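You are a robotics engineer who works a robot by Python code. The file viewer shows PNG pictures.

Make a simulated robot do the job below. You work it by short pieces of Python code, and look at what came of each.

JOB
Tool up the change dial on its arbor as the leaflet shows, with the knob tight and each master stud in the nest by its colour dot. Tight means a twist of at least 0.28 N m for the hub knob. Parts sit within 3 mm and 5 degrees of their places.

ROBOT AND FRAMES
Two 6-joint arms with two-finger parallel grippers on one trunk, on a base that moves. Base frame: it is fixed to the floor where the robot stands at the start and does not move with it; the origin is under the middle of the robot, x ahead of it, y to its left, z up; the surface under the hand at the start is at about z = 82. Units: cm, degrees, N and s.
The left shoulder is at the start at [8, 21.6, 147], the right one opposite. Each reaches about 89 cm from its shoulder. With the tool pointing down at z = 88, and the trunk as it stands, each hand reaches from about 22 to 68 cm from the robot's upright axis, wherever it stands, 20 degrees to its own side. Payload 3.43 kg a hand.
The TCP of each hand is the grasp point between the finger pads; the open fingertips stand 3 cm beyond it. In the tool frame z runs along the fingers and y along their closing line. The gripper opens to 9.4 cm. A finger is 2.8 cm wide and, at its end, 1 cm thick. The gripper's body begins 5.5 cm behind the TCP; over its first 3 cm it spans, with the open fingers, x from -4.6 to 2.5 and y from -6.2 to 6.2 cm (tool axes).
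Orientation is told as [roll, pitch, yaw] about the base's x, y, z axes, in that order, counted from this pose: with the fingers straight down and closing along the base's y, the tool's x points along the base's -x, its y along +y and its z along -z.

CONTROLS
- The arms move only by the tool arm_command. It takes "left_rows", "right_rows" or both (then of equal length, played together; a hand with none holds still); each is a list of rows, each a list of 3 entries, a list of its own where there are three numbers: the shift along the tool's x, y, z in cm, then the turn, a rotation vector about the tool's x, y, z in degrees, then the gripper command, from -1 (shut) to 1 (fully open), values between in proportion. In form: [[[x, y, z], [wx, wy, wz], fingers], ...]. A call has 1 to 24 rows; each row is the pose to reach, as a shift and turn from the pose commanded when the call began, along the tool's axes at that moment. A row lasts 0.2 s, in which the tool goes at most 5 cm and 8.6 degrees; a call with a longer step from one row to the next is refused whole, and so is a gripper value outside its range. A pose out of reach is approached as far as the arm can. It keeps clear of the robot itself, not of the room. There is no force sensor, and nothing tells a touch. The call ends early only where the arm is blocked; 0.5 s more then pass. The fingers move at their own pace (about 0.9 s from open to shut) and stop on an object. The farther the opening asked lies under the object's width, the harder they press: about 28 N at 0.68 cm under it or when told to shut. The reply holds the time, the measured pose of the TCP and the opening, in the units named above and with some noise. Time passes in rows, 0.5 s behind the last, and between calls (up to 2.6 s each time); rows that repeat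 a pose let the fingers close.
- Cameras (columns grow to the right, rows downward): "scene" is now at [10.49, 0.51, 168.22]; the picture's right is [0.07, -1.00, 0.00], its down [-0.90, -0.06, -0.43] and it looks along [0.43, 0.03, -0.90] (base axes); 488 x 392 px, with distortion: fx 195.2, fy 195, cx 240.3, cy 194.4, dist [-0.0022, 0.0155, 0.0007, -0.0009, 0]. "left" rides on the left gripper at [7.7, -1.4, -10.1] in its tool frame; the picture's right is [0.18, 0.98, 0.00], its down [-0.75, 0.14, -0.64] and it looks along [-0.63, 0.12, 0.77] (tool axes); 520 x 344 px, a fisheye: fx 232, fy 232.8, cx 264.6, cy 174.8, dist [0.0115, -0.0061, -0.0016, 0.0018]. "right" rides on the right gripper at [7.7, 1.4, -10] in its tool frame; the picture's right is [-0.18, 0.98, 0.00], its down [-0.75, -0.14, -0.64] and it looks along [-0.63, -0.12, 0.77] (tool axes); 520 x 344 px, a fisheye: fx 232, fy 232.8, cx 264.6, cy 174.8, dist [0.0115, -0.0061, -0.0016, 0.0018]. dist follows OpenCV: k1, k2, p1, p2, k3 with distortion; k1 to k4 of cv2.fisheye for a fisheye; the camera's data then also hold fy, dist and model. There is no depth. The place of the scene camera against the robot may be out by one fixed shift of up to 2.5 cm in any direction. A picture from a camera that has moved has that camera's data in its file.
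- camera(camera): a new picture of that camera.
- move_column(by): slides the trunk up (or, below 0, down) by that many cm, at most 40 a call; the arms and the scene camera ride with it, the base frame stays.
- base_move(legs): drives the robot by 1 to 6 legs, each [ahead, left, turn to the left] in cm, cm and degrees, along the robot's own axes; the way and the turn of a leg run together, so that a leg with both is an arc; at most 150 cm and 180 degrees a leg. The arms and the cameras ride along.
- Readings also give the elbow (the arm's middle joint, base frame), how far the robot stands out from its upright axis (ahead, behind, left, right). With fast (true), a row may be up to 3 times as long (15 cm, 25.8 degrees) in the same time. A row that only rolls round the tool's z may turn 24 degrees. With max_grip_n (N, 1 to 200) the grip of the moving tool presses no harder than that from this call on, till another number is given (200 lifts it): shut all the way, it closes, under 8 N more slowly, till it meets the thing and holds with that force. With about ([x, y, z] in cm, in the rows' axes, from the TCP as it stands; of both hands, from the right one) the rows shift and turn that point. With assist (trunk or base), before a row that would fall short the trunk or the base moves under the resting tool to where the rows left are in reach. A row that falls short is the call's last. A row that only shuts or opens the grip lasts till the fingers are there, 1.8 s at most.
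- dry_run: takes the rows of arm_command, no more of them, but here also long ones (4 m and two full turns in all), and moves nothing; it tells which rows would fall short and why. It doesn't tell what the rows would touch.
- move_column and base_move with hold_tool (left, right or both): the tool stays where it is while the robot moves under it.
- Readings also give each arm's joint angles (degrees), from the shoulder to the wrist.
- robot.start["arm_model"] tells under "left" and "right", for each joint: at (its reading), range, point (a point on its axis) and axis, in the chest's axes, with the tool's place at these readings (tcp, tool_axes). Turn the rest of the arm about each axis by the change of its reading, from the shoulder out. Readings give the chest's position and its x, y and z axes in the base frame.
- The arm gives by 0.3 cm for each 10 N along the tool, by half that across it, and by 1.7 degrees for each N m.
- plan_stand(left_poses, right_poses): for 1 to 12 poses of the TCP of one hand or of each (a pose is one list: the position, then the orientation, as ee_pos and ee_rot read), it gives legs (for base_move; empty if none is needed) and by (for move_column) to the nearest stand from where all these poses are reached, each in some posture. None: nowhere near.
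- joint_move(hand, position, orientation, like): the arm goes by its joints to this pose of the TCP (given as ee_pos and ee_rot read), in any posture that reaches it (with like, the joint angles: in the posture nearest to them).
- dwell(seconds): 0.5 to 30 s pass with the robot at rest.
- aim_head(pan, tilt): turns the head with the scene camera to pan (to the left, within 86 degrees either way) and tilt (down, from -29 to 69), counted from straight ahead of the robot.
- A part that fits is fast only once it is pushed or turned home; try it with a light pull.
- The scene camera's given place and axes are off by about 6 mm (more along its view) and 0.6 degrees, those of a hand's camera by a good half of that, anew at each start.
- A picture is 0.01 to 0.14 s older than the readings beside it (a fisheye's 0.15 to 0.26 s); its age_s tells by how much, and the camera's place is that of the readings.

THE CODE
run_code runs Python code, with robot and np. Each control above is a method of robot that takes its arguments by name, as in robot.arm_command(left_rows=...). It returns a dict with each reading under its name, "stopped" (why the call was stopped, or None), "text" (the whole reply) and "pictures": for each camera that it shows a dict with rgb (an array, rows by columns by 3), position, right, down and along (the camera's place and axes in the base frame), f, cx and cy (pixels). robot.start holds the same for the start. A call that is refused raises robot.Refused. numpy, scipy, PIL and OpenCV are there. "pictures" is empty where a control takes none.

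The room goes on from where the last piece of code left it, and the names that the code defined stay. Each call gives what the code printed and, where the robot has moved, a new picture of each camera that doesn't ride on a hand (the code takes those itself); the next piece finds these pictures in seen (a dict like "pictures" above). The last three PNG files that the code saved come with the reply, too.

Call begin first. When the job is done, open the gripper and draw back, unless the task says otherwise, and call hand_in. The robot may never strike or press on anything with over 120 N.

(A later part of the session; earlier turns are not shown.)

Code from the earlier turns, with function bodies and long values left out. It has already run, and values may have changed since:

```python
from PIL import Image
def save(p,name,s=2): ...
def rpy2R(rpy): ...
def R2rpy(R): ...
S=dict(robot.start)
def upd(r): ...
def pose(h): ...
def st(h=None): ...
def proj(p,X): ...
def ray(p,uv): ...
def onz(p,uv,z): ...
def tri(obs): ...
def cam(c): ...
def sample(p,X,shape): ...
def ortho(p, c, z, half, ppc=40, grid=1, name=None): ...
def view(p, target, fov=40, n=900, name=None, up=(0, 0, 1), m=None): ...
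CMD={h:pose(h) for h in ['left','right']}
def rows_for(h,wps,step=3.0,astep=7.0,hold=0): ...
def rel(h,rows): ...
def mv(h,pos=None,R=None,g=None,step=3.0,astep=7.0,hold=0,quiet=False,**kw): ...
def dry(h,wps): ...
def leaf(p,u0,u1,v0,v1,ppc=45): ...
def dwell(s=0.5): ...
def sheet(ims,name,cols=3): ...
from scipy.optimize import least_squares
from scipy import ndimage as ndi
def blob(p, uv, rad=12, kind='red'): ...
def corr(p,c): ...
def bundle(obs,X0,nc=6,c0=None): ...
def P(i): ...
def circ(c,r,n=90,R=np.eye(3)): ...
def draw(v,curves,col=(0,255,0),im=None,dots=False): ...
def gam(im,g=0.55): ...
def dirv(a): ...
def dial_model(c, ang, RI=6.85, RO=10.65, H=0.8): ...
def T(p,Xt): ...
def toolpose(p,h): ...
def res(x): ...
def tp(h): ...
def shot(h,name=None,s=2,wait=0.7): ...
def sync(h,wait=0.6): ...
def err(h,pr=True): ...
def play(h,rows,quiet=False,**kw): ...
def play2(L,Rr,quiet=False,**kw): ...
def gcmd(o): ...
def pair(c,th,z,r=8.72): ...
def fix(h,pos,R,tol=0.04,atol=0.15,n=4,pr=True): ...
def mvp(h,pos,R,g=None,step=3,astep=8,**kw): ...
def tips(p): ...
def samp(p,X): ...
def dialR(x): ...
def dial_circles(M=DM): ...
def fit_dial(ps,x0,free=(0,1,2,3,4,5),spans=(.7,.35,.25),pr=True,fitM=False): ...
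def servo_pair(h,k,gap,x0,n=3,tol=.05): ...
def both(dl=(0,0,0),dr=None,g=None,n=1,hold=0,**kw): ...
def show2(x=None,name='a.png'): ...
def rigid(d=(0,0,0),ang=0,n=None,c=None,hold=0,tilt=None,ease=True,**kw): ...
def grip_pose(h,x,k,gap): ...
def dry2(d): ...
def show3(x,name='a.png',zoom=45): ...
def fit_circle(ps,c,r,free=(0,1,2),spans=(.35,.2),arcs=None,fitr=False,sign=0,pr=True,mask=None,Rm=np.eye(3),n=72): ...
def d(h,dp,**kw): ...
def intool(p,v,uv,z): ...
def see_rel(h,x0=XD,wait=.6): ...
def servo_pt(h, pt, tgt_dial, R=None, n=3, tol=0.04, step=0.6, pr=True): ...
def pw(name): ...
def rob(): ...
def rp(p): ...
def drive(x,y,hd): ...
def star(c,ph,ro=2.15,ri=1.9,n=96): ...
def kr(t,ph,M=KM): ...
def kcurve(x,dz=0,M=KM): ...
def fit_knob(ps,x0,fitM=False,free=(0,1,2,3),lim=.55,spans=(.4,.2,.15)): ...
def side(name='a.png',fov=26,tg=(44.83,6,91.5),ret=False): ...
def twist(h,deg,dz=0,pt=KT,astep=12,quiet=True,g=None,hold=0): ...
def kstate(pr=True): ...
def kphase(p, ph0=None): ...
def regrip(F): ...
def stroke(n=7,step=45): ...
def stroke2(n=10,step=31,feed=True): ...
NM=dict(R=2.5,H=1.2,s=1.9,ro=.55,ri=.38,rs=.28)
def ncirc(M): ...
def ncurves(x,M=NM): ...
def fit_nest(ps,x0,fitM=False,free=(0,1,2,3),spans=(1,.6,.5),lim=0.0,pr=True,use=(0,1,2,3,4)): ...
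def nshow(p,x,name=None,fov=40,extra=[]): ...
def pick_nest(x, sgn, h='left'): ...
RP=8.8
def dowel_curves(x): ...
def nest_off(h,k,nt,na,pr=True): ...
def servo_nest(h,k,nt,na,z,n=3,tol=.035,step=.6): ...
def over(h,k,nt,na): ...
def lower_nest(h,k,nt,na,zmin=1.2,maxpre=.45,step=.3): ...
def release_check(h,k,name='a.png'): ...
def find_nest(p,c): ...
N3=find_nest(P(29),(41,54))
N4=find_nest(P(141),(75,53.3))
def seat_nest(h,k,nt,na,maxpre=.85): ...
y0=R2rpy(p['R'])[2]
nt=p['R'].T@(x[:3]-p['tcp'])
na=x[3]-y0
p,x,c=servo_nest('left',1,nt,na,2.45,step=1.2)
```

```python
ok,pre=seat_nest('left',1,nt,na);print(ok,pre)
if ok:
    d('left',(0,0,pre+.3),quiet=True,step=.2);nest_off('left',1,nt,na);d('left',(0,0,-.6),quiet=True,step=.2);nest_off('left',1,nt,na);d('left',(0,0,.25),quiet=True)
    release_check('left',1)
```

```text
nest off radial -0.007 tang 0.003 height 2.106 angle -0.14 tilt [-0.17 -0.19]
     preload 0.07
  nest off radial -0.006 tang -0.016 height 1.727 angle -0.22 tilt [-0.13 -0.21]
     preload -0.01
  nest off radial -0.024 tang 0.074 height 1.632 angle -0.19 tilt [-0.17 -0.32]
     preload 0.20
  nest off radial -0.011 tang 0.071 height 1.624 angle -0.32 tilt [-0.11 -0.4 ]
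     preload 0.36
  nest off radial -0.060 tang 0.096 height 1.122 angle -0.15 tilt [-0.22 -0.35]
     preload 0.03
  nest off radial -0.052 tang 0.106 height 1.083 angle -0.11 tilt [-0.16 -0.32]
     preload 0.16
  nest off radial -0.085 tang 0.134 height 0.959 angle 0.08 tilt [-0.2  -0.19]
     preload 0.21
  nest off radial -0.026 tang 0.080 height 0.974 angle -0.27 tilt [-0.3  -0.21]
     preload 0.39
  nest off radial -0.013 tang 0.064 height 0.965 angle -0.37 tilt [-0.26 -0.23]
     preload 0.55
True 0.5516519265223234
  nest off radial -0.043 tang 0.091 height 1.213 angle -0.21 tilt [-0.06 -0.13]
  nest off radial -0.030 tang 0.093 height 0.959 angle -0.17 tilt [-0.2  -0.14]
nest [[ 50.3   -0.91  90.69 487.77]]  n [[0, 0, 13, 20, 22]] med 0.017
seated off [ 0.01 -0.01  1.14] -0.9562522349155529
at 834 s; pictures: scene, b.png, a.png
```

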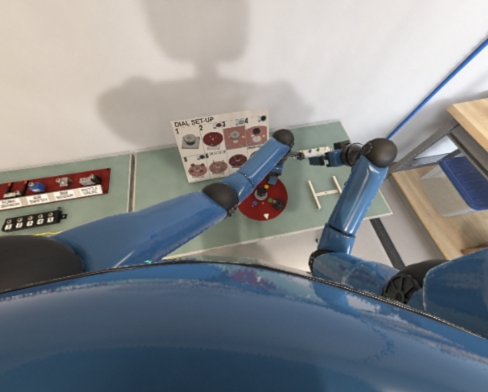

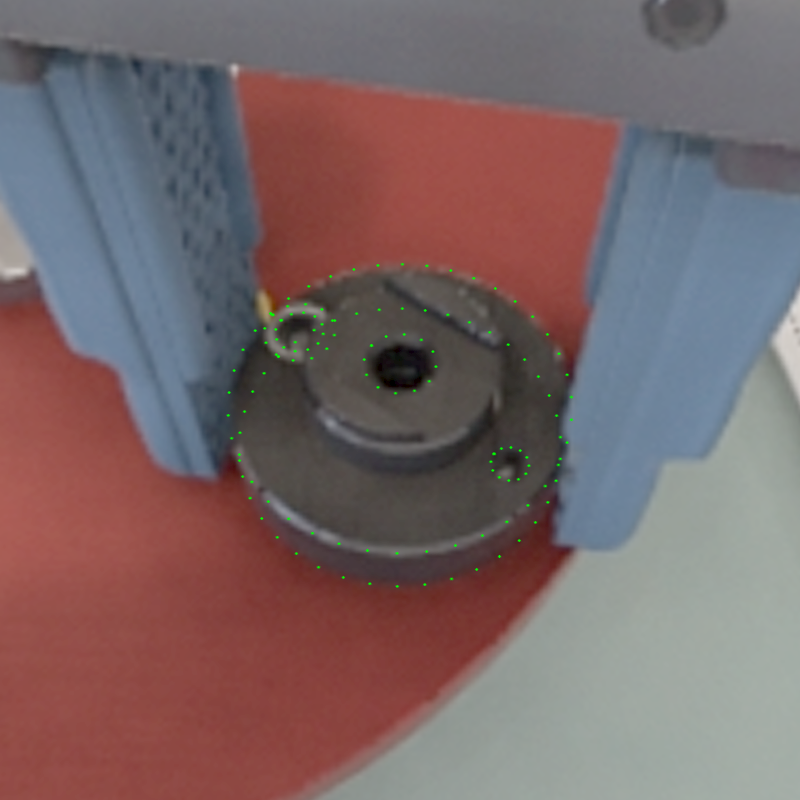

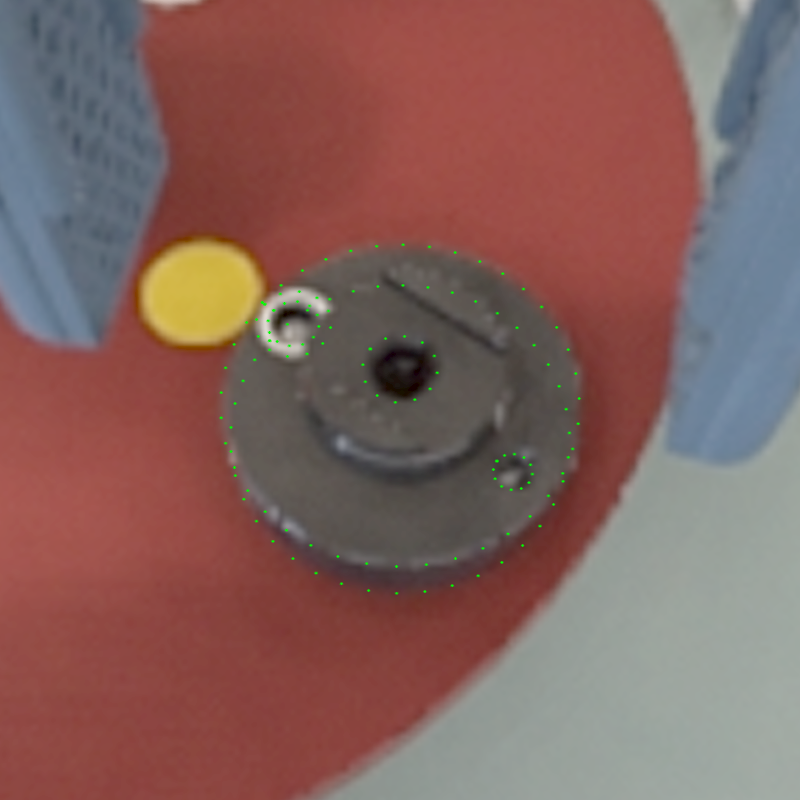

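```python
d('left',(0,0,3.5),quiet=True);mv('left',(48,28,101),(0,-8,10),astep=8);mv('left',(50,44,101),(0,-10,-8),astep=8)
drive(-1,21,-6);st()
dry('left',[((42,54.5,93),(0,0,6)),((41.3,54.5,88.6),(0,0,6)),((41.3,54.5,85),(0,0,6))])
mv('left',(43,53,93),(0,0,6),astep=8)
nt,na=pick_nest(N3,-1)
```

```text
left tcp [ 47.94  27.98 101.24] [-0.01 -8.17 10.02] err [-0.06 -0.02  0.24] rerr [ 0.02 -0.16  0.02] open 6.38
left tcp [ 49.77  44.15 101.14] [-0.07 -9.93 -8.16] err [-0.23  0.15  0.14] rerr [-0.06  0.08 -0.17] open 6.38
[-1.13, 20.2, -5.5] 841.6 [57.6, 36.5, 34.6, 38.8]
left [ 40.93  46.57 101.1 ] [ 0.1 -9.7  6.8] open 6.38 q [14.9, -7.6, 0.0, 124.0, 0.4, -106.6, -2.6] t 842.8
right [ 48.85 -13.5  112.17] [ -0.2 -34.8  14.8] open 9.39 q [19.2, 8.5, 0.0, 120.7, 21.6, -100.2, -30.0] t 842.8
every row is in reach
left tcp [42.89 53.06 93.07] [-0.26 -0.2   6.18] err [-0.11  0.06  0.07] rerr [-0.24 -0.23  0.18] open 6.38
nest [[ 41.23  54.45  83.14 276.63]]  n [[37, 37, 17, 24, 24]] med 0.027
   in tool [ 0.02 -0.14  5.63] free z [-0.06 -0.13  5.8 ]
nest [[ 41.21  54.49  83.14 276.58]]  n [[36, 36, 17, 24, 24]] med 0.021
   in tool [0.05 0.03 4.07] free z [-0.03  0.04  4.23]
nest [[ 41.34  54.45  83.06 277.04]]  n [[36, 36, 17, 24, 24]] med 0.014
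   in tool [-0.13  0.06  3.15]
nest [[ 41.44  54.61  85.99 277.03]]  n [[31, 34, 17, 24, 23]] med 0.011
held [-0.03  0.02  2.  ] -89.72776898573329 open 4.95
at 854 s; pictures: scene, a.png
```

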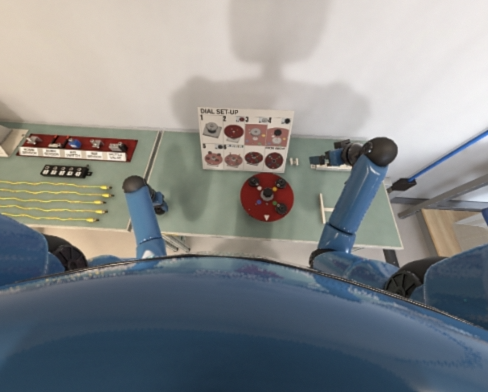

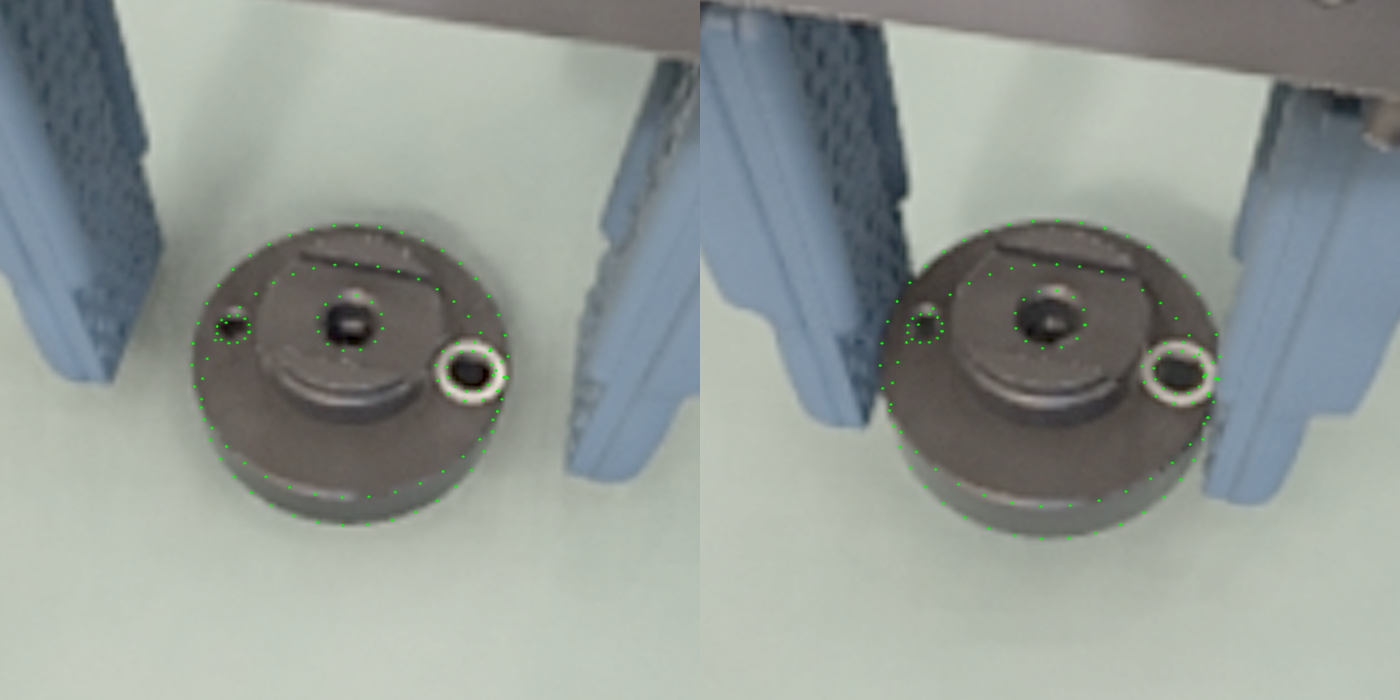

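```python
mv('left',(46,44,95),quiet=True);mv('left',(46,34,99.5),quiet=True)
over('left',3,nt,na);Image.open('a.png').save('c.png')
p,x,c=servo_nest('left',3,nt,na,2.45,step=1.2)
ok,pre=seat_nest('left',3,nt,na);print(ok,pre)
```

```text
left tcp [39.49 12.9  99.59] [ 0.12 -0.19 38.82] err [0.2  0.08 0.09] rerr [ 0.21 -0.07  0.2 ] open 4.95
  nest off radial -0.049 tang -0.162 height 8.138 angle 0.33 tilt [ 0.14 -0.19]
  nest off radial 0.012 tang 0.024 height 7.459 angle -0.18 tilt [-0.18  0.25]
  nest off radial -0.017 tang 0.003 height 7.463 angle -0.18 tilt [-0.19  0.25]
  nest off radial 0.022 tang 0.132 height 2.267 angle 0.33 tilt [ 0.15 -0.2 ]
  nest off radial 0.001 tang -0.029 height 2.409 angle -0.18 tilt [-0.19  0.22]
  nest off radial 0.051 tang -0.119 height 2.111 angle -0.19 tilt [-0.11  0.22]
     preload 0.00
  nest off radial 0.030 tang -0.037 height 1.900 angle -0.13 tilt [-0.13  0.35]
     preload 0.09
  nest off radial -0.003 tang -0.006 height 1.871 angle 0.11 tilt [-0.01  0.33]
     preload 0.36
  nest off radial -0.000 tang -0.008 height 1.867 angle 0.16 tilt [-0.06  0.37]
     preload 0.53
  nest off radial 0.007 tang -0.019 height 1.846 angle 0.22 tilt [-0.14  0.32]
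     preload 0.68
  nest off radial 0.006 tang -0.021 height 1.162 angle 0.25 tilt [0.03 0.12]
     preload 0.16
  nest off radial 0.005 tang -0.017 height 1.159 angle 0.26 tilt [0.04 0.03]
     preload 0.33
  nest off radial 0.005 tang -0.016 height 1.159 angle 0.26 tilt [0.04 0.  ]
     preload 0.50
True 0.4999615220104373
at 874 s; pictures: scene, a.png, c.png, b.png
```

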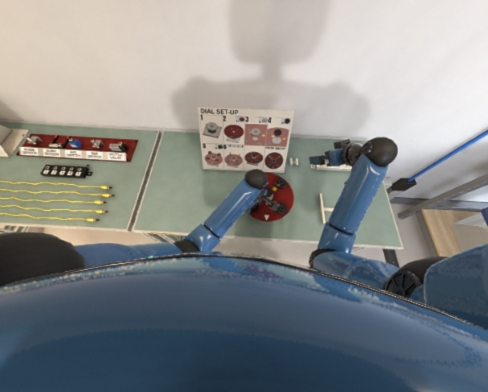

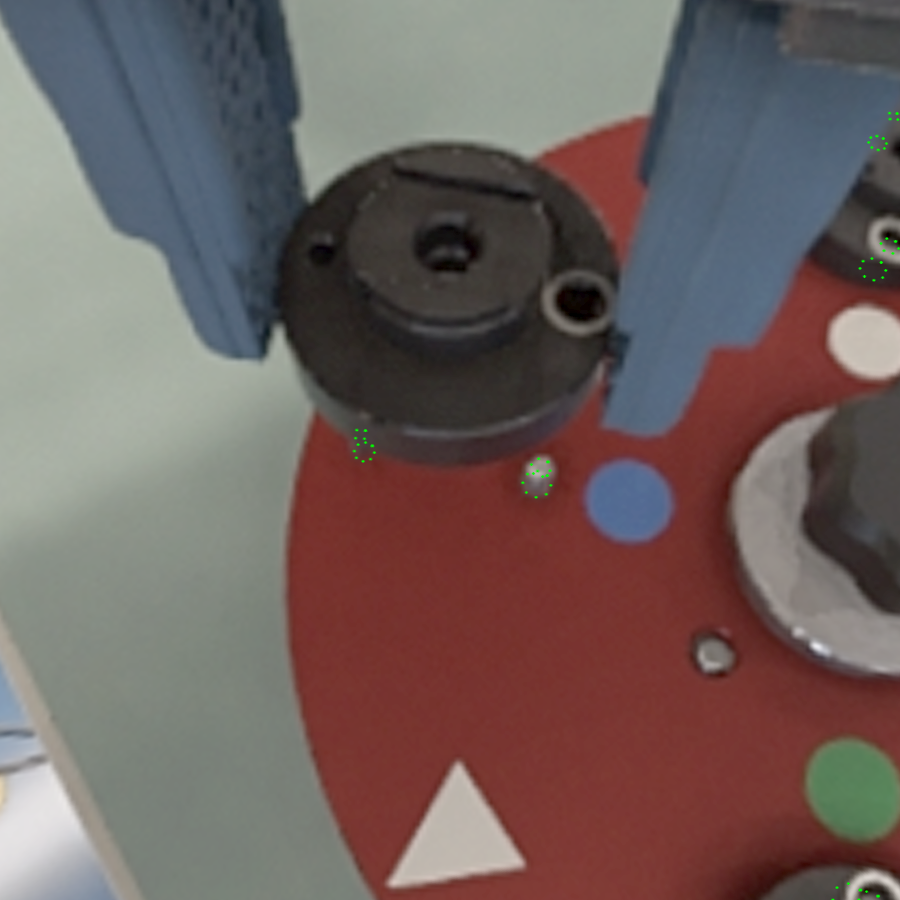

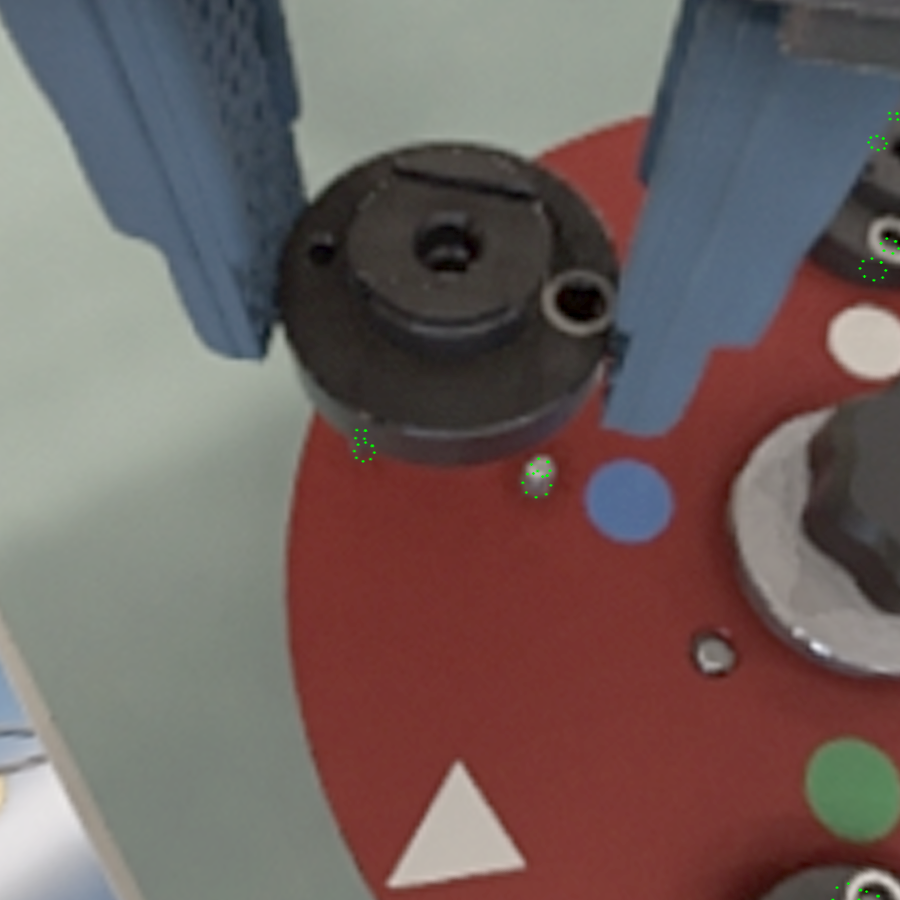

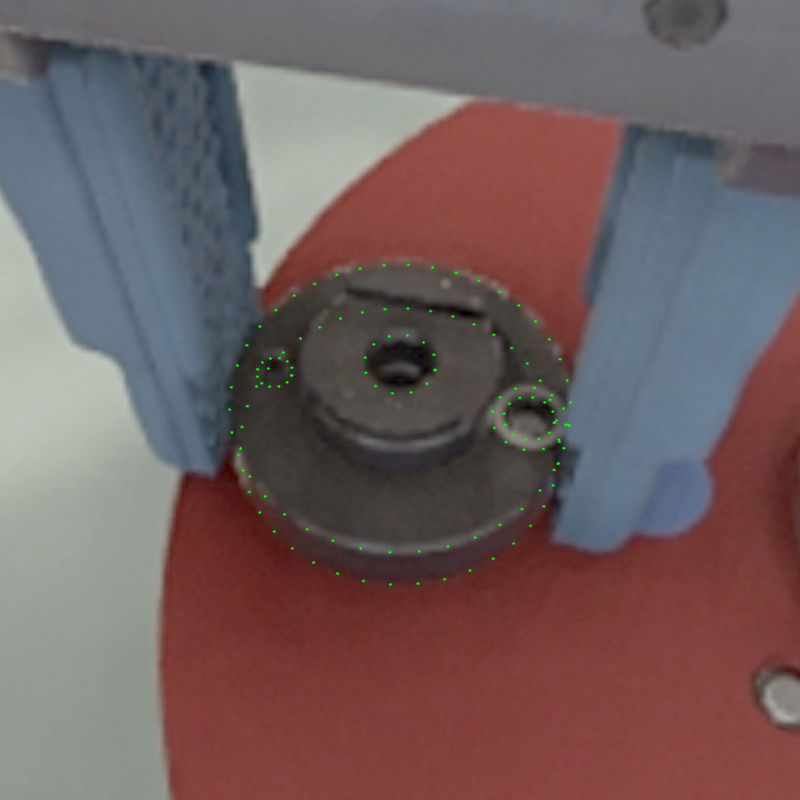

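```python
zc=-pre
for dz in (pre,.2,.15,.15):
    d('left',(0,0,dz),quiet=True,step=.2);zc+=dz;p,x,c,th,e,ea=nest_off('left',3,nt,na);print('   cmd over seat %.2f'%zc)
    if e[2]>1.5: break
d('left',(0,0,-zc-.55),quiet=True,step=.2);nest_off('left',3,nt,na);d('left',(0,0,.45),quiet=True)
release_check('left',3)
```

```text
nest off radial 0.007 tang -0.023 height 1.165 angle 0.23 tilt [-0.    0.25]
   cmd over seat 0.00
  nest off radial 0.015 tang -0.030 height 1.213 angle 0.16 tilt [-0.07  0.33]
   cmd over seat 0.20
  nest off radial 0.009 tang -0.028 height 1.412 angle 0.11 tilt [-0.02  0.31]
   cmd over seat 0.35
  nest off radial 0.040 tang -0.027 height 1.512 angle 0.12 tilt [-0.19  0.33]
   cmd over seat 0.50
  nest off radial 0.034 tang -0.034 height 1.160 angle 0.06 tilt [0.02 0.07]
nest [[ 39.35  12.85  90.58 668.97]]  n [[0, 0, 17, 24, 24]] med 0.020
seated off [-0.01  0.03  1.14] 0.11693790725087183
at 884 s; pictures: scene, a.png
```

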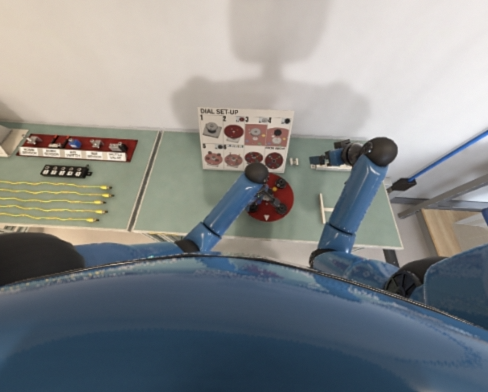

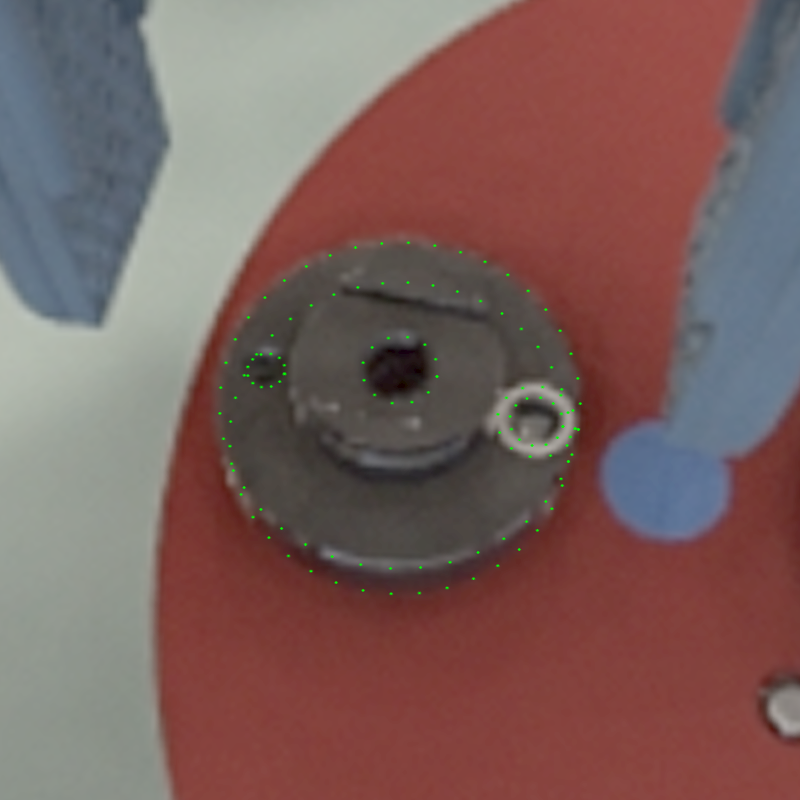

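```python
d('left',(0,0,4),quiet=True);mv('left',(42,40,104),(0,-15,0),g=1,astep=8)
sync('right');mv('right',rp((46,-24,110)),(0,-25,-6),astep=8)
drive(0,-3,-6);drive(0,-3,15);st()
ids=[]
for pos,rr in [((64,-30,93),(0,0,-5)),((62,-30,90),(0,-40,-5)),((64.5,-26,92),(0,0,85))]:
    mv('right',pos,rr,astep=8);ids.append(shot('right')['id'])
print(ids)
V=[view(P(i),(64.3,-30.5,85),fov=60,n=1400,m=500,up=(0,0,1) if k<2 else (1,0,0)) for k,i in enumerate(ids)]
sheet([v['rgb'] for v in V],'a.png',1)
```

```text
left tcp [ 41.83  40.2  104.03] [ -0.22 -15.18   0.42] err [-0.17  0.2   0.03] rerr [-0.21 -0.18  0.36] open 9.36
right tcp [ 42.12  -8.23 110.12] [ -0.19 -25.42  -6.15] err [-0.25 -0.15  0.12] rerr [-0.22 -0.4  -0.23] open 9.39
[-0.06, -2.71, -5.9] 891.8 [48.5, 38.2, 36.2, 35.9]
[0.07, -3.1, 14.8] 894.6 [48.5, 37.4, 34.8, 32.1]
left [ 33.81  30.14 103.99] [  0.1 -15.3  20.6] open 9.36 q [2.7, -7.9, 0.0, 129.1, -0.8, -105.9, 2.8] t 895.8
right [ 50.72 -15.12 109.98] [ -0.1 -25.3  14.3] open 9.39 q [5.8, -1.3, 0.0, 132.3, 2.3, -105.8, -4.2] t 895.8
right tcp [ 64.11 -29.84  93.03] [-0.39  0.2  -5.03] err [0.11 0.16 0.03] rerr [-0.37  0.23 -0.03] open 9.39
right tcp [ 62.   -29.93  90.05] [ -0.42 -40.11  -4.84] err [0.   0.07 0.05] rerr [-0.33 -0.09 -0.11] open 9.39
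right tcp [ 64.42 -25.89  91.95] [ 0.25  0.14 85.31] err [-0.08  0.11 -0.05] rerr [-0.12  0.26  0.31] open 9.39
[363, 364, 365]
at 906 s; pictures: scene, a.png
```

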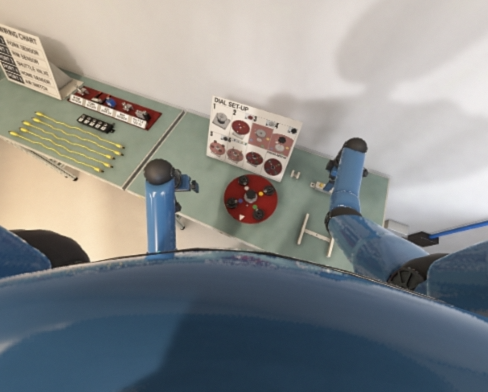

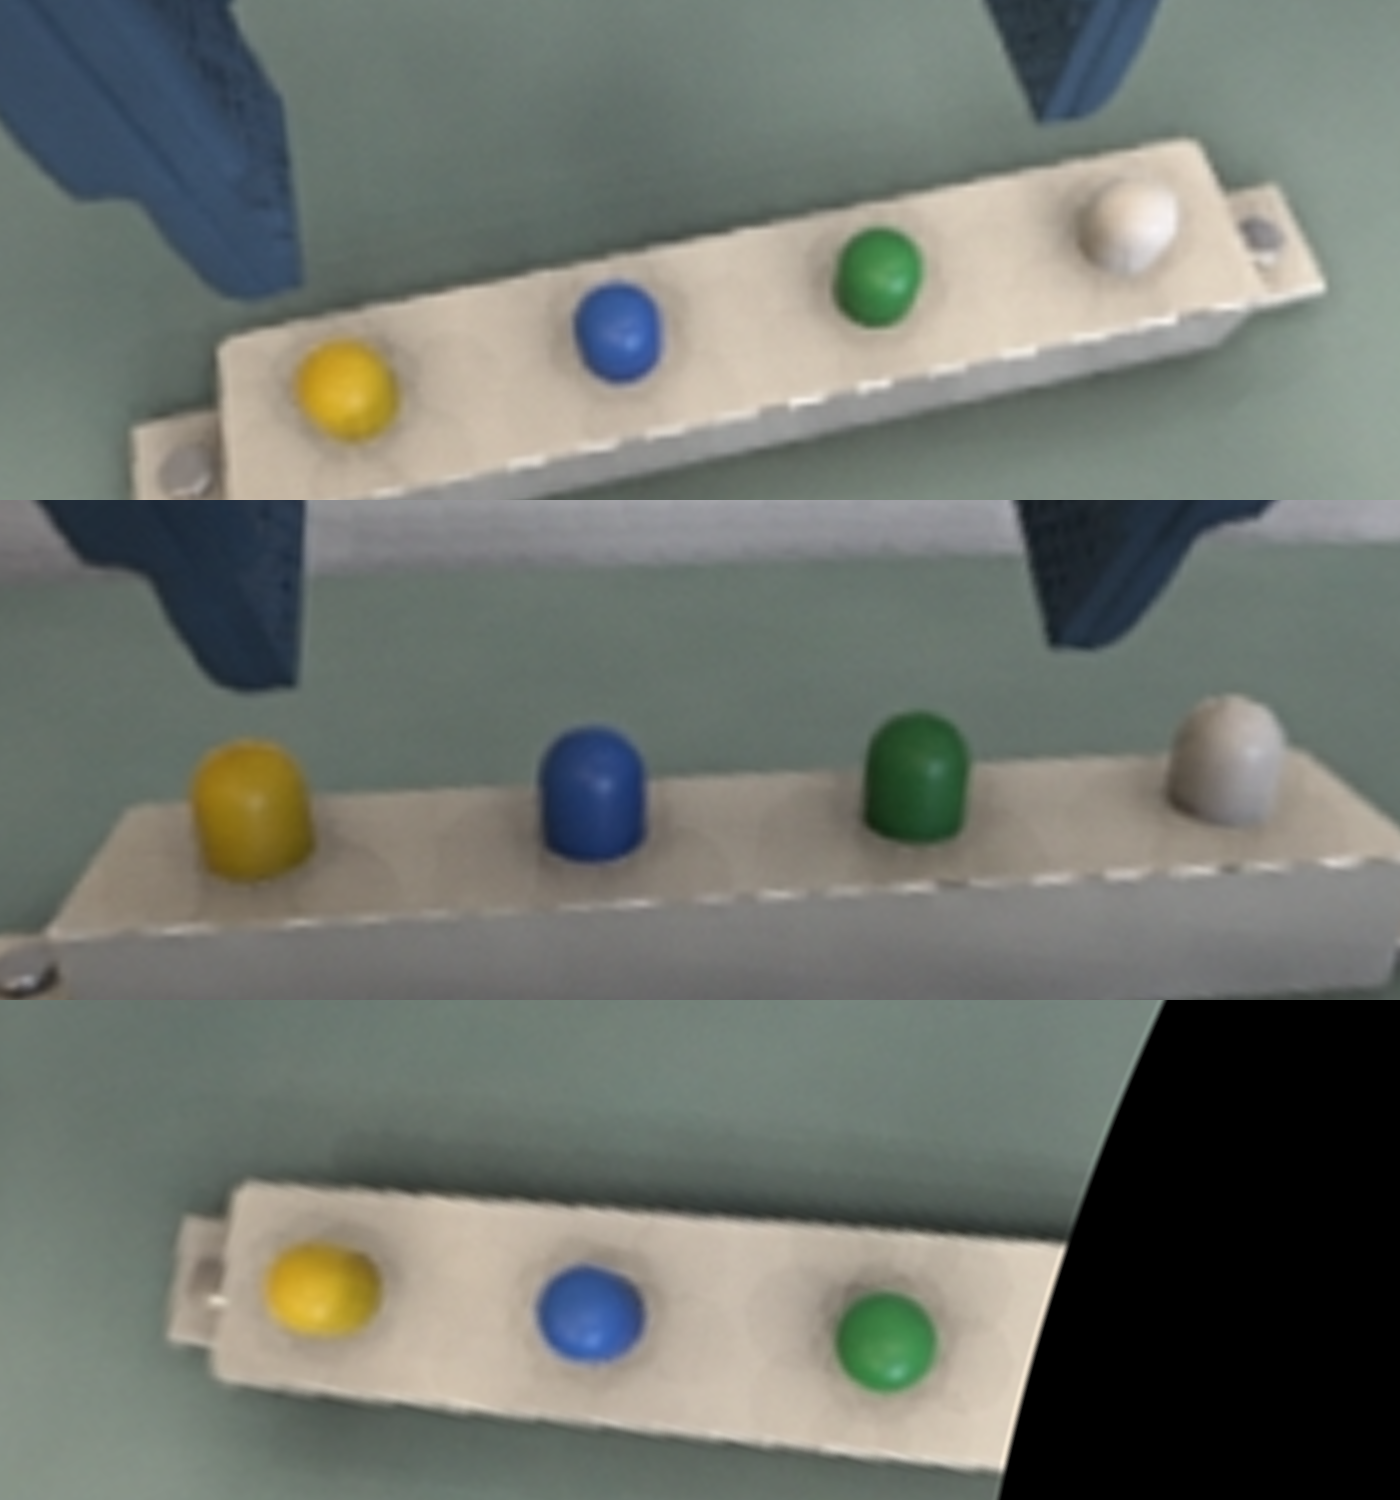

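```python
SP={}
for k,o in dict(y=[(345,386),(250,298),(314,289)],b=[(617,326),(593,281),(587,313)],g=[(879,271),(918,265),(886,342)],w=[(1133,222),(1230,250)]).items():
    SP[k],e=tri([(V[i],uv) for i,uv in enumerate(o)]);print(k,SP[k],np.array(e).tolist())
def stud_curves(p,c,r=.68,h=1.0):
    a=c-p['position'];a/=np.linalg.norm(a);u=np.cross(a,[1,0,0]);u/=np.linalg.norm(u);Q=np.stack([u,np.cross(a,u),a],1)
    return [circ(c,r,48,Q),circ(c-[0,0,h],r,48)]
sheet([draw(v,sum([stud_curves(v,c) for c in SP.values()],[]),(255,0,0),dots=True) for v in V],'a.png',1)
print('rack corner',tri([(V[0],(222,345)),(V[1],(132,308)),(V[2],(238,183))]))
```

```text
y [ 63.78 -24.36  85.15] [[1.9, -2.0], [-3.8, 0.4], [0.8, 1.0]]
b [ 63.36 -28.8   85.14] [[2.9, -1.4], [-3.3, 0.8], [-0.5, 0.5]]
g [ 62.9  -33.23  85.16] [[2.0, -1.0], [-2.9, 0.6], [0.2, 0.9]]
w [ 62.32 -37.62  85.24] [[0.9, 0.0], [-1.2, 0.1]]
rack corner (array([ 65.65, -22.34,  84.19]), [array([ 1.6, -4.9]), array([-4.2,  1.5]), array([0.8, 3. ])])
at 906 s; pictures: a.png
```

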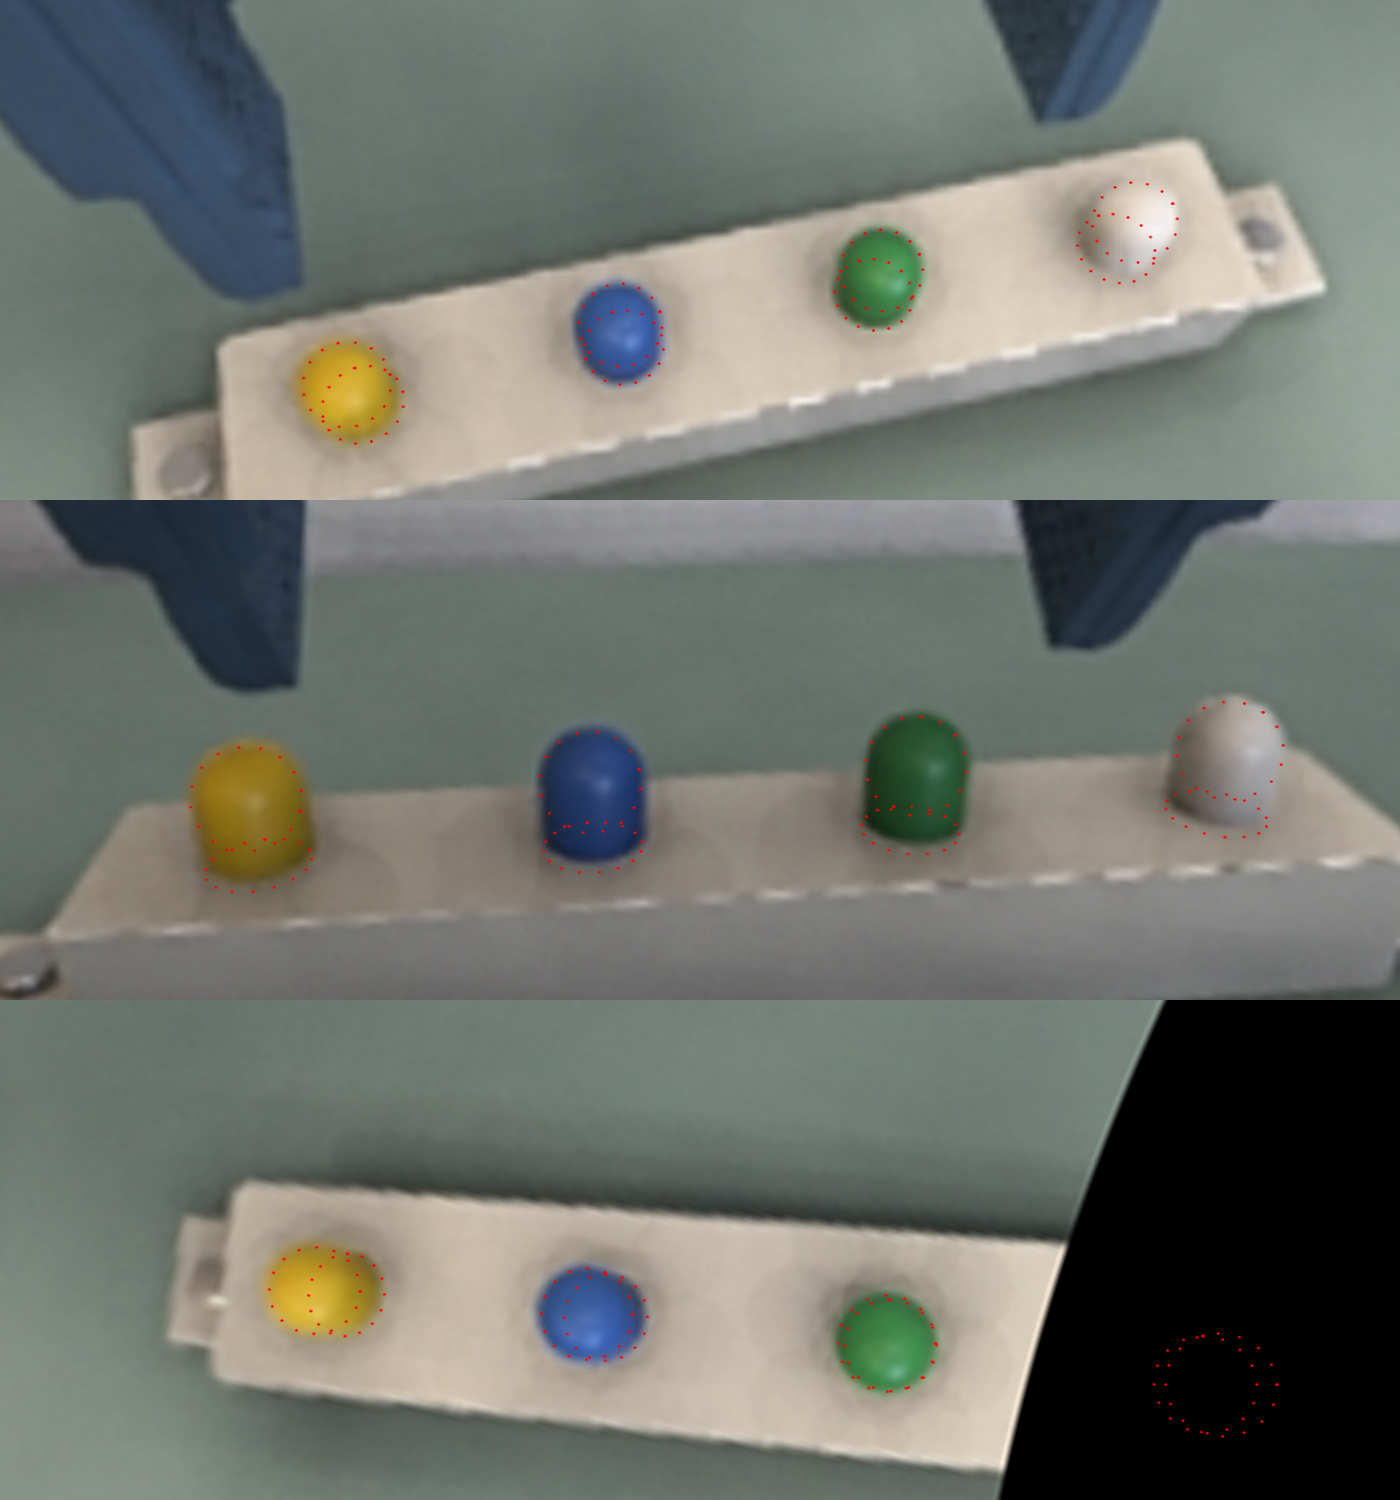

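```python
SM=dict(r=.70,h=.85)
def fit_head(p,c,z=None,spans=(.35,.18),pr=True,free=(0,1)):
    # silhouette of the dome (far half) and of the head's foot (near half); c is the dome's centre
    c=np.array(c,float);free=list(free);r=SM['r']
    for span in spans:
        a=c-p['position'];a/=np.linalg.norm(a);u=np.cross(a,[0,0,1]);u/=np.linalg.norm(u);w=np.cross(u,a);vd=np.array([a[0],a[1],0]);vd/=np.linalg.norm(vd)
        E=[];uu=np.linspace(-span,span,21)
        for kind,ts in ((0,np.arange(0,181,7.5)),(1,np.arange(0,181,7.5))):
            for t in np.radians(ts):
                dd=u*np.cos(t)+(w if kind==0 else -vd)*np.sin(t);col,uv=samp(p,c-[0,0,SM['h']*kind]+dd*(r+uu)[:,None])
                g=np.linalg.norm(ndi.gaussian_filter1d(col,1.3,axis=0,order=1,mode='nearest'),axis=1);i=np.argmax(g)
                if i<1 or i>19 or g[i]<.8: continue
                f=.5*(g[i-1]-g[i+1])/(g[i-1]-2*g[i]+g[i+1]);E.append(np.r_[ray(p,uv[i]+f*(uv[i+1]-uv[i]))[0],kind])
        E=np.array(E)
        def res(y):
            cc=c.copy();cc[free]=y;o=cc-p['position'];D=E[:,:3];r0=np.linalg.norm(np.cross(D,o),axis=1)-r
            o2=o-[0,0,SM['h']];q=D*(o2[2]/D[:,2])[:,None]-o2;return np.where(E[:,3]==0,r0,np.hypot(q[:,0],q[:,1])-r)
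        s=least_squares(res,c[free],loss='cauchy',f_scale=.02);c[free]=s.x
    if pr: print('head',c,'in tool',p['R'].T@(c-p['tcp']),'n',len(E),'med %.3f'%np.median(np.abs(s.fun)))
    return c
def sshow(p,c,fov=30,extra=[]):
    v=view(p,c-[0,0,.8],fov=fov,n=700);v['rgb']=gam(v['rgb'],.7);return draw(v,stud_curves(p,c,SM['r'],SM['h'])+extra,(255,0,0),dots=True)
RS=rpy2R((0,0,84))
def pick_stud(k):
    c=SP[k].copy();c[2]=85.17;ims=[]
    mv('right',c+[0,0,6],RS,g=gcmd(3.4),astep=8,quiet=True)
    for dz in (4.3,3.3,2.36):
        p=shot('right');CMD['right']=(p['tcp'],p['R']);c=fit_head(p,c)
        mv('right',c+[0,0,dz],RS,step=.7,quiet=True)
    p=shot('right');c=fit_head(p,c);ims.append(sshow(p,c));ht=p['R'].T@(c-p['tcp'])
    if abs(ht[1])>.06: d('right',p['R']@[0,ht[1],0],quiet=True)
    mv('right',g=gcmd(2.1),hold=1,quiet=True);mv('right',g=-1,hold=5,quiet=True)
    p=shot('right');ims.append(sshow(p,T(p,ht)[0]));print('open',S['right_opening'])
    d('right',(0,0,1.0),step=.3,quiet=True);d('right',(0,0,3),step=.6)
    p=shot('right');ht[1]=0;ims.append(sshow(p,T(p,ht)[0]));sheet(ims,'a.png',3);print('open',S['right_opening'],'ht',ht)
    return ht
ht=pick_stud('b')
```

```text
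head [ 63.51 -28.81  85.17] in tool [-0.04 -0.09  6.06] n 50 med 0.017
head [ 63.44 -28.87  85.17] in tool [ 0.08 -0.04  4.13] n 50 med 0.009
head [ 63.45 -28.88  85.17] in tool [0.12 0.05 3.27] n 50 med 0.007
head [ 63.37 -28.8   85.17] in tool [-0.11 -0.04  2.59] n 50 med 0.013
open 1.26
right tcp [ 63.31 -29.    91.67] [ 0.53 -0.13 84.1 ] err [-0.15 -0.12  0.14] rerr [0.18 0.51 0.1 ] open 1.26
open 1.26 ht [-0.11  0.    2.59]
at 919 s; pictures: scene
```

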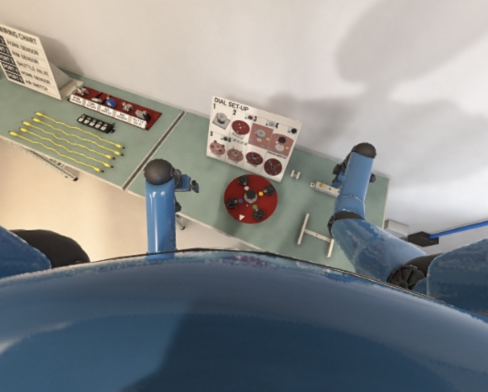

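```python
Image.open('a.png').save('s1.png')
p=shot('right');Image.fromarray(sshow(p,T(p,ht)[0],24)).save('s2.png')
```

```text
at 920 s; pictures: scene, s2.png
```

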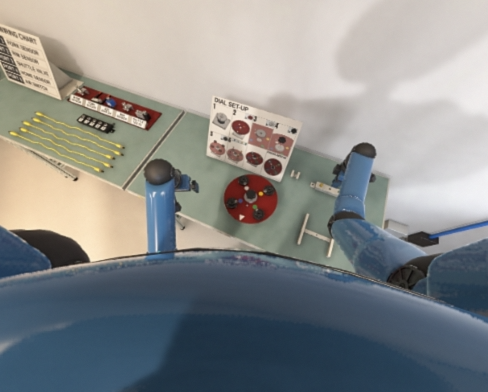

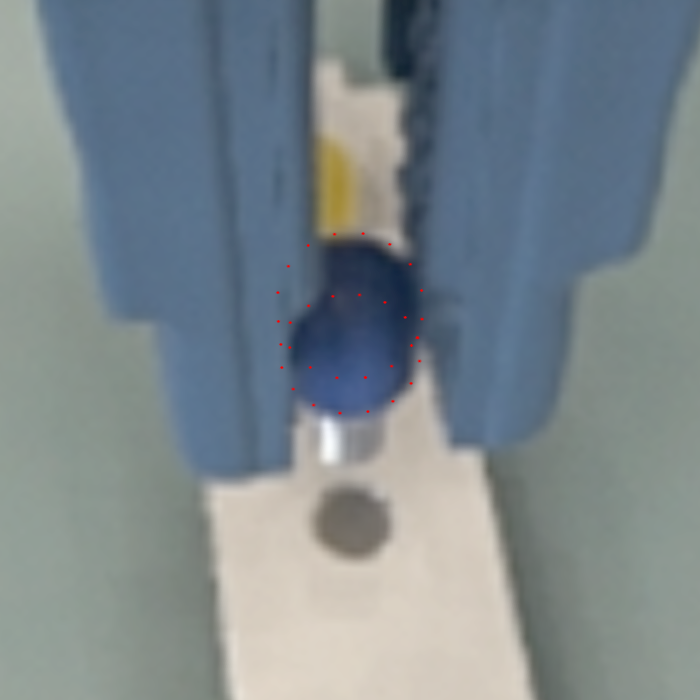

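```python
sync('left');mv('left',(39.5,32,99),(0,-25,-60),astep=8);mv('left',(39.5,26,96),(0,-40,-96),astep=8)
RI=rpy2R((0,0,-6))
def to_obs():
    mv('right',(58,-24,99),RS,quiet=True);mv('right',(46,-6,100),RI,astep=8,quiet=True);mv('right',(39.3,12.8,100),RI)
to_obs()
def observe(name='o.png'):
    p=shot('right');q=shot('left',wait=0);v=view(q,T(p,[0,0,3.3])[0],fov=18,n=800);v['rgb']=gam(v['rgb'],.7)
    Image.fromarray(v['rgb']).save(name);return p,q,v
p,q,v=observe()
```

```text
left tcp [39.46 32.25 99.1 ] [ -0.04 -25.12 -59.89] err [-0.04  0.25  0.1 ] rerr [-0.12 -0.02  0.09] open 9.36
left tcp [39.39 26.17 96.  ] [ -0.12 -40.39 -96.06] err [-0.11  0.17  0.  ] rerr [-0.38  0.13 -0.14] open 9.36
right tcp [ 39.32  12.54 100.47] [ 0.09  0.6  -5.85] err [ 0.02 -0.26  0.47] rerr [0.16 0.59 0.15] open 1.26
at 932 s; pictures: scene, o.png
```

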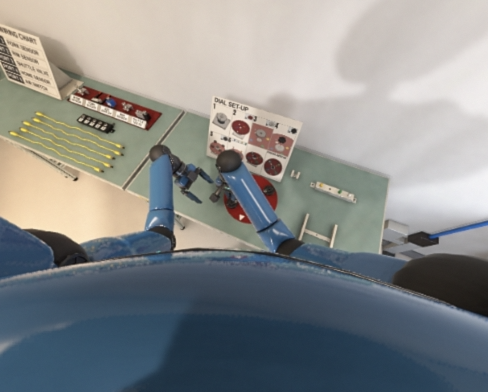

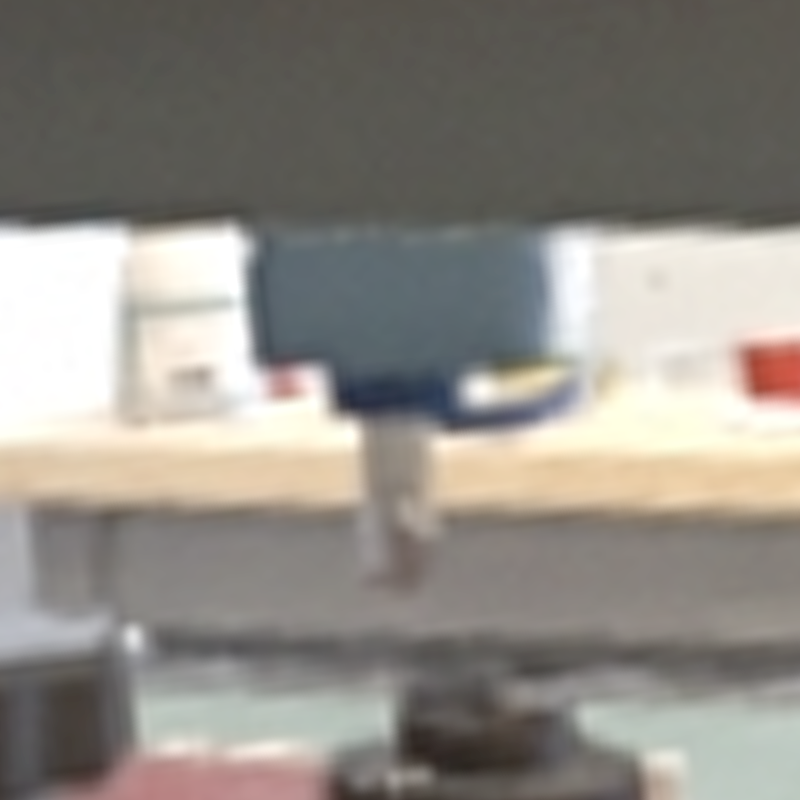

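```python
STP=np.array([-.06,0,5.05])
def hole(k,z): return RP*dirv(45+90*k)+[0,0,z]
def stud_view(k,p,x,name='v.png',obs=True):
    th=x[3]+45+90*k;c=x[:3]+RP*dirv(th)
    v=view(p,c+[0,0,2.6],fov=26,n=700);v['rgb']=gam(v['rgb'],.55)
    im=draw(v,ncurves(np.r_[c+[0,0,NM['H']],th+180,0,0]),dots=True);im=draw(v,[circ(T(p,STP)[0],.35,30)],(255,0,0),im,dots=True);ims=[im]
    if obs:
        q=shot('left',wait=0);dist=np.linalg.norm(q['position']-c);ims.append(gam(view(q,c+[0,0,2.6],fov=26*15/dist,n=700)['rgb'],.55))
    sheet(ims,name,len(ims))
p,x=servo_pt('right',STP,hole(3,4.2),RI,n=1,step=1.2)
p,x=servo_pt('right',STP,hole(3,2.4),RI,step=.6)
stud_view(3,p,x)
```

```text
right off [-0.1  -0.26  1.61] rpy [ 0.14  0.5  -5.75]
right off [ 0.11  0.02 -0.09] rpy [-0.31  0.01 -6.34]
right off [0.11 0.02 1.71] rpy [-0.31  0.01 -6.34]
right off [ 0.08 -0.01  0.05] rpy [ 0.32 -0.22 -5.78]
right off [0.   0.07 0.  ] rpy [ 0.07  0.32 -6.3 ]
right off [-0.03 -0.05 -0.  ] rpy [-0.1  -0.36 -5.79]
at 938 s; pictures: scene, v.png
```

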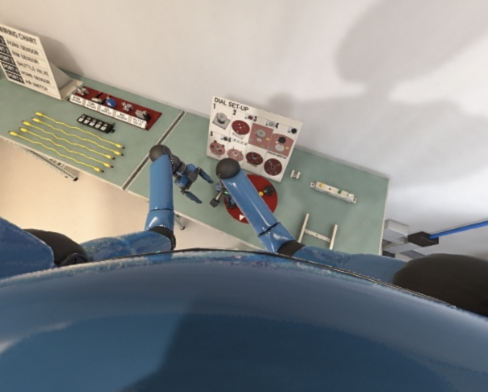

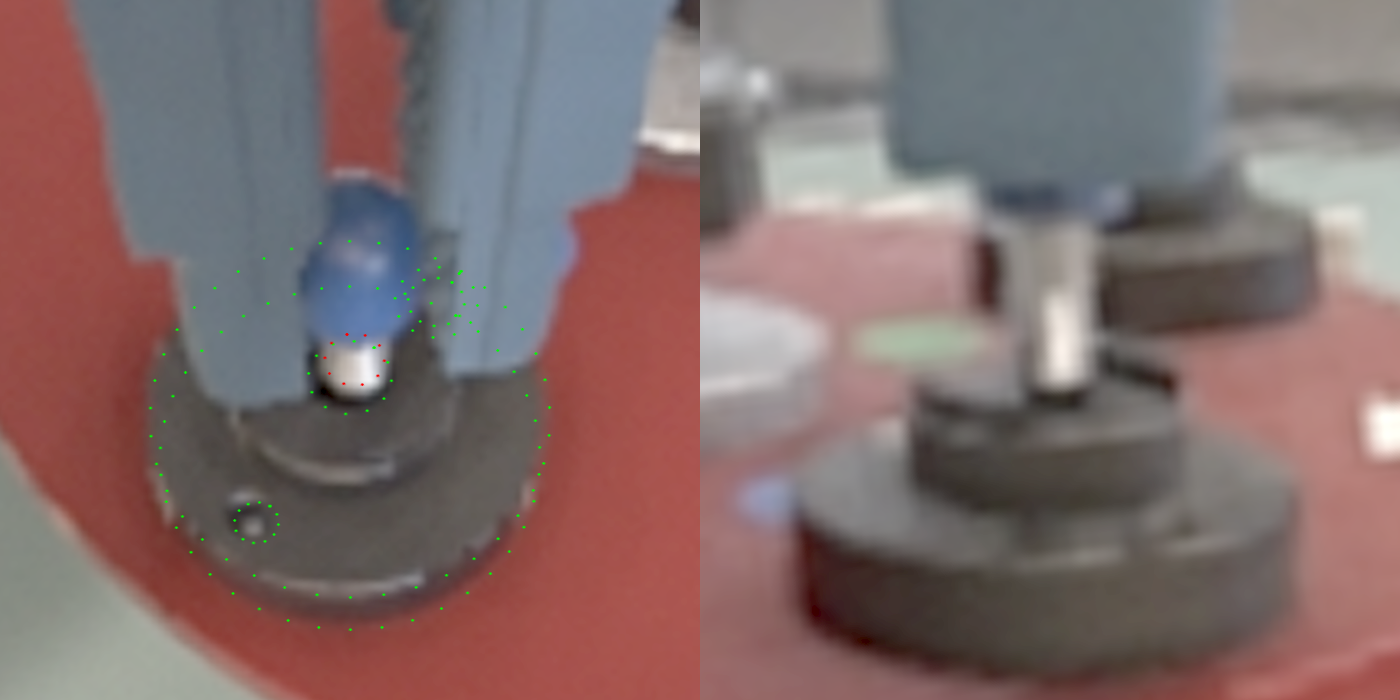

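```python
d('right',(.11,.09,0),quiet=True)
p,x=see_rel('right');print(T(p,STP)[0]-x[:3]-dialR(x)@hole(3,0));stud_view(3,p,x,'v.png')
```

```text
[0.01 0.07 2.43]
at 940 s; pictures: scene, v.png
```

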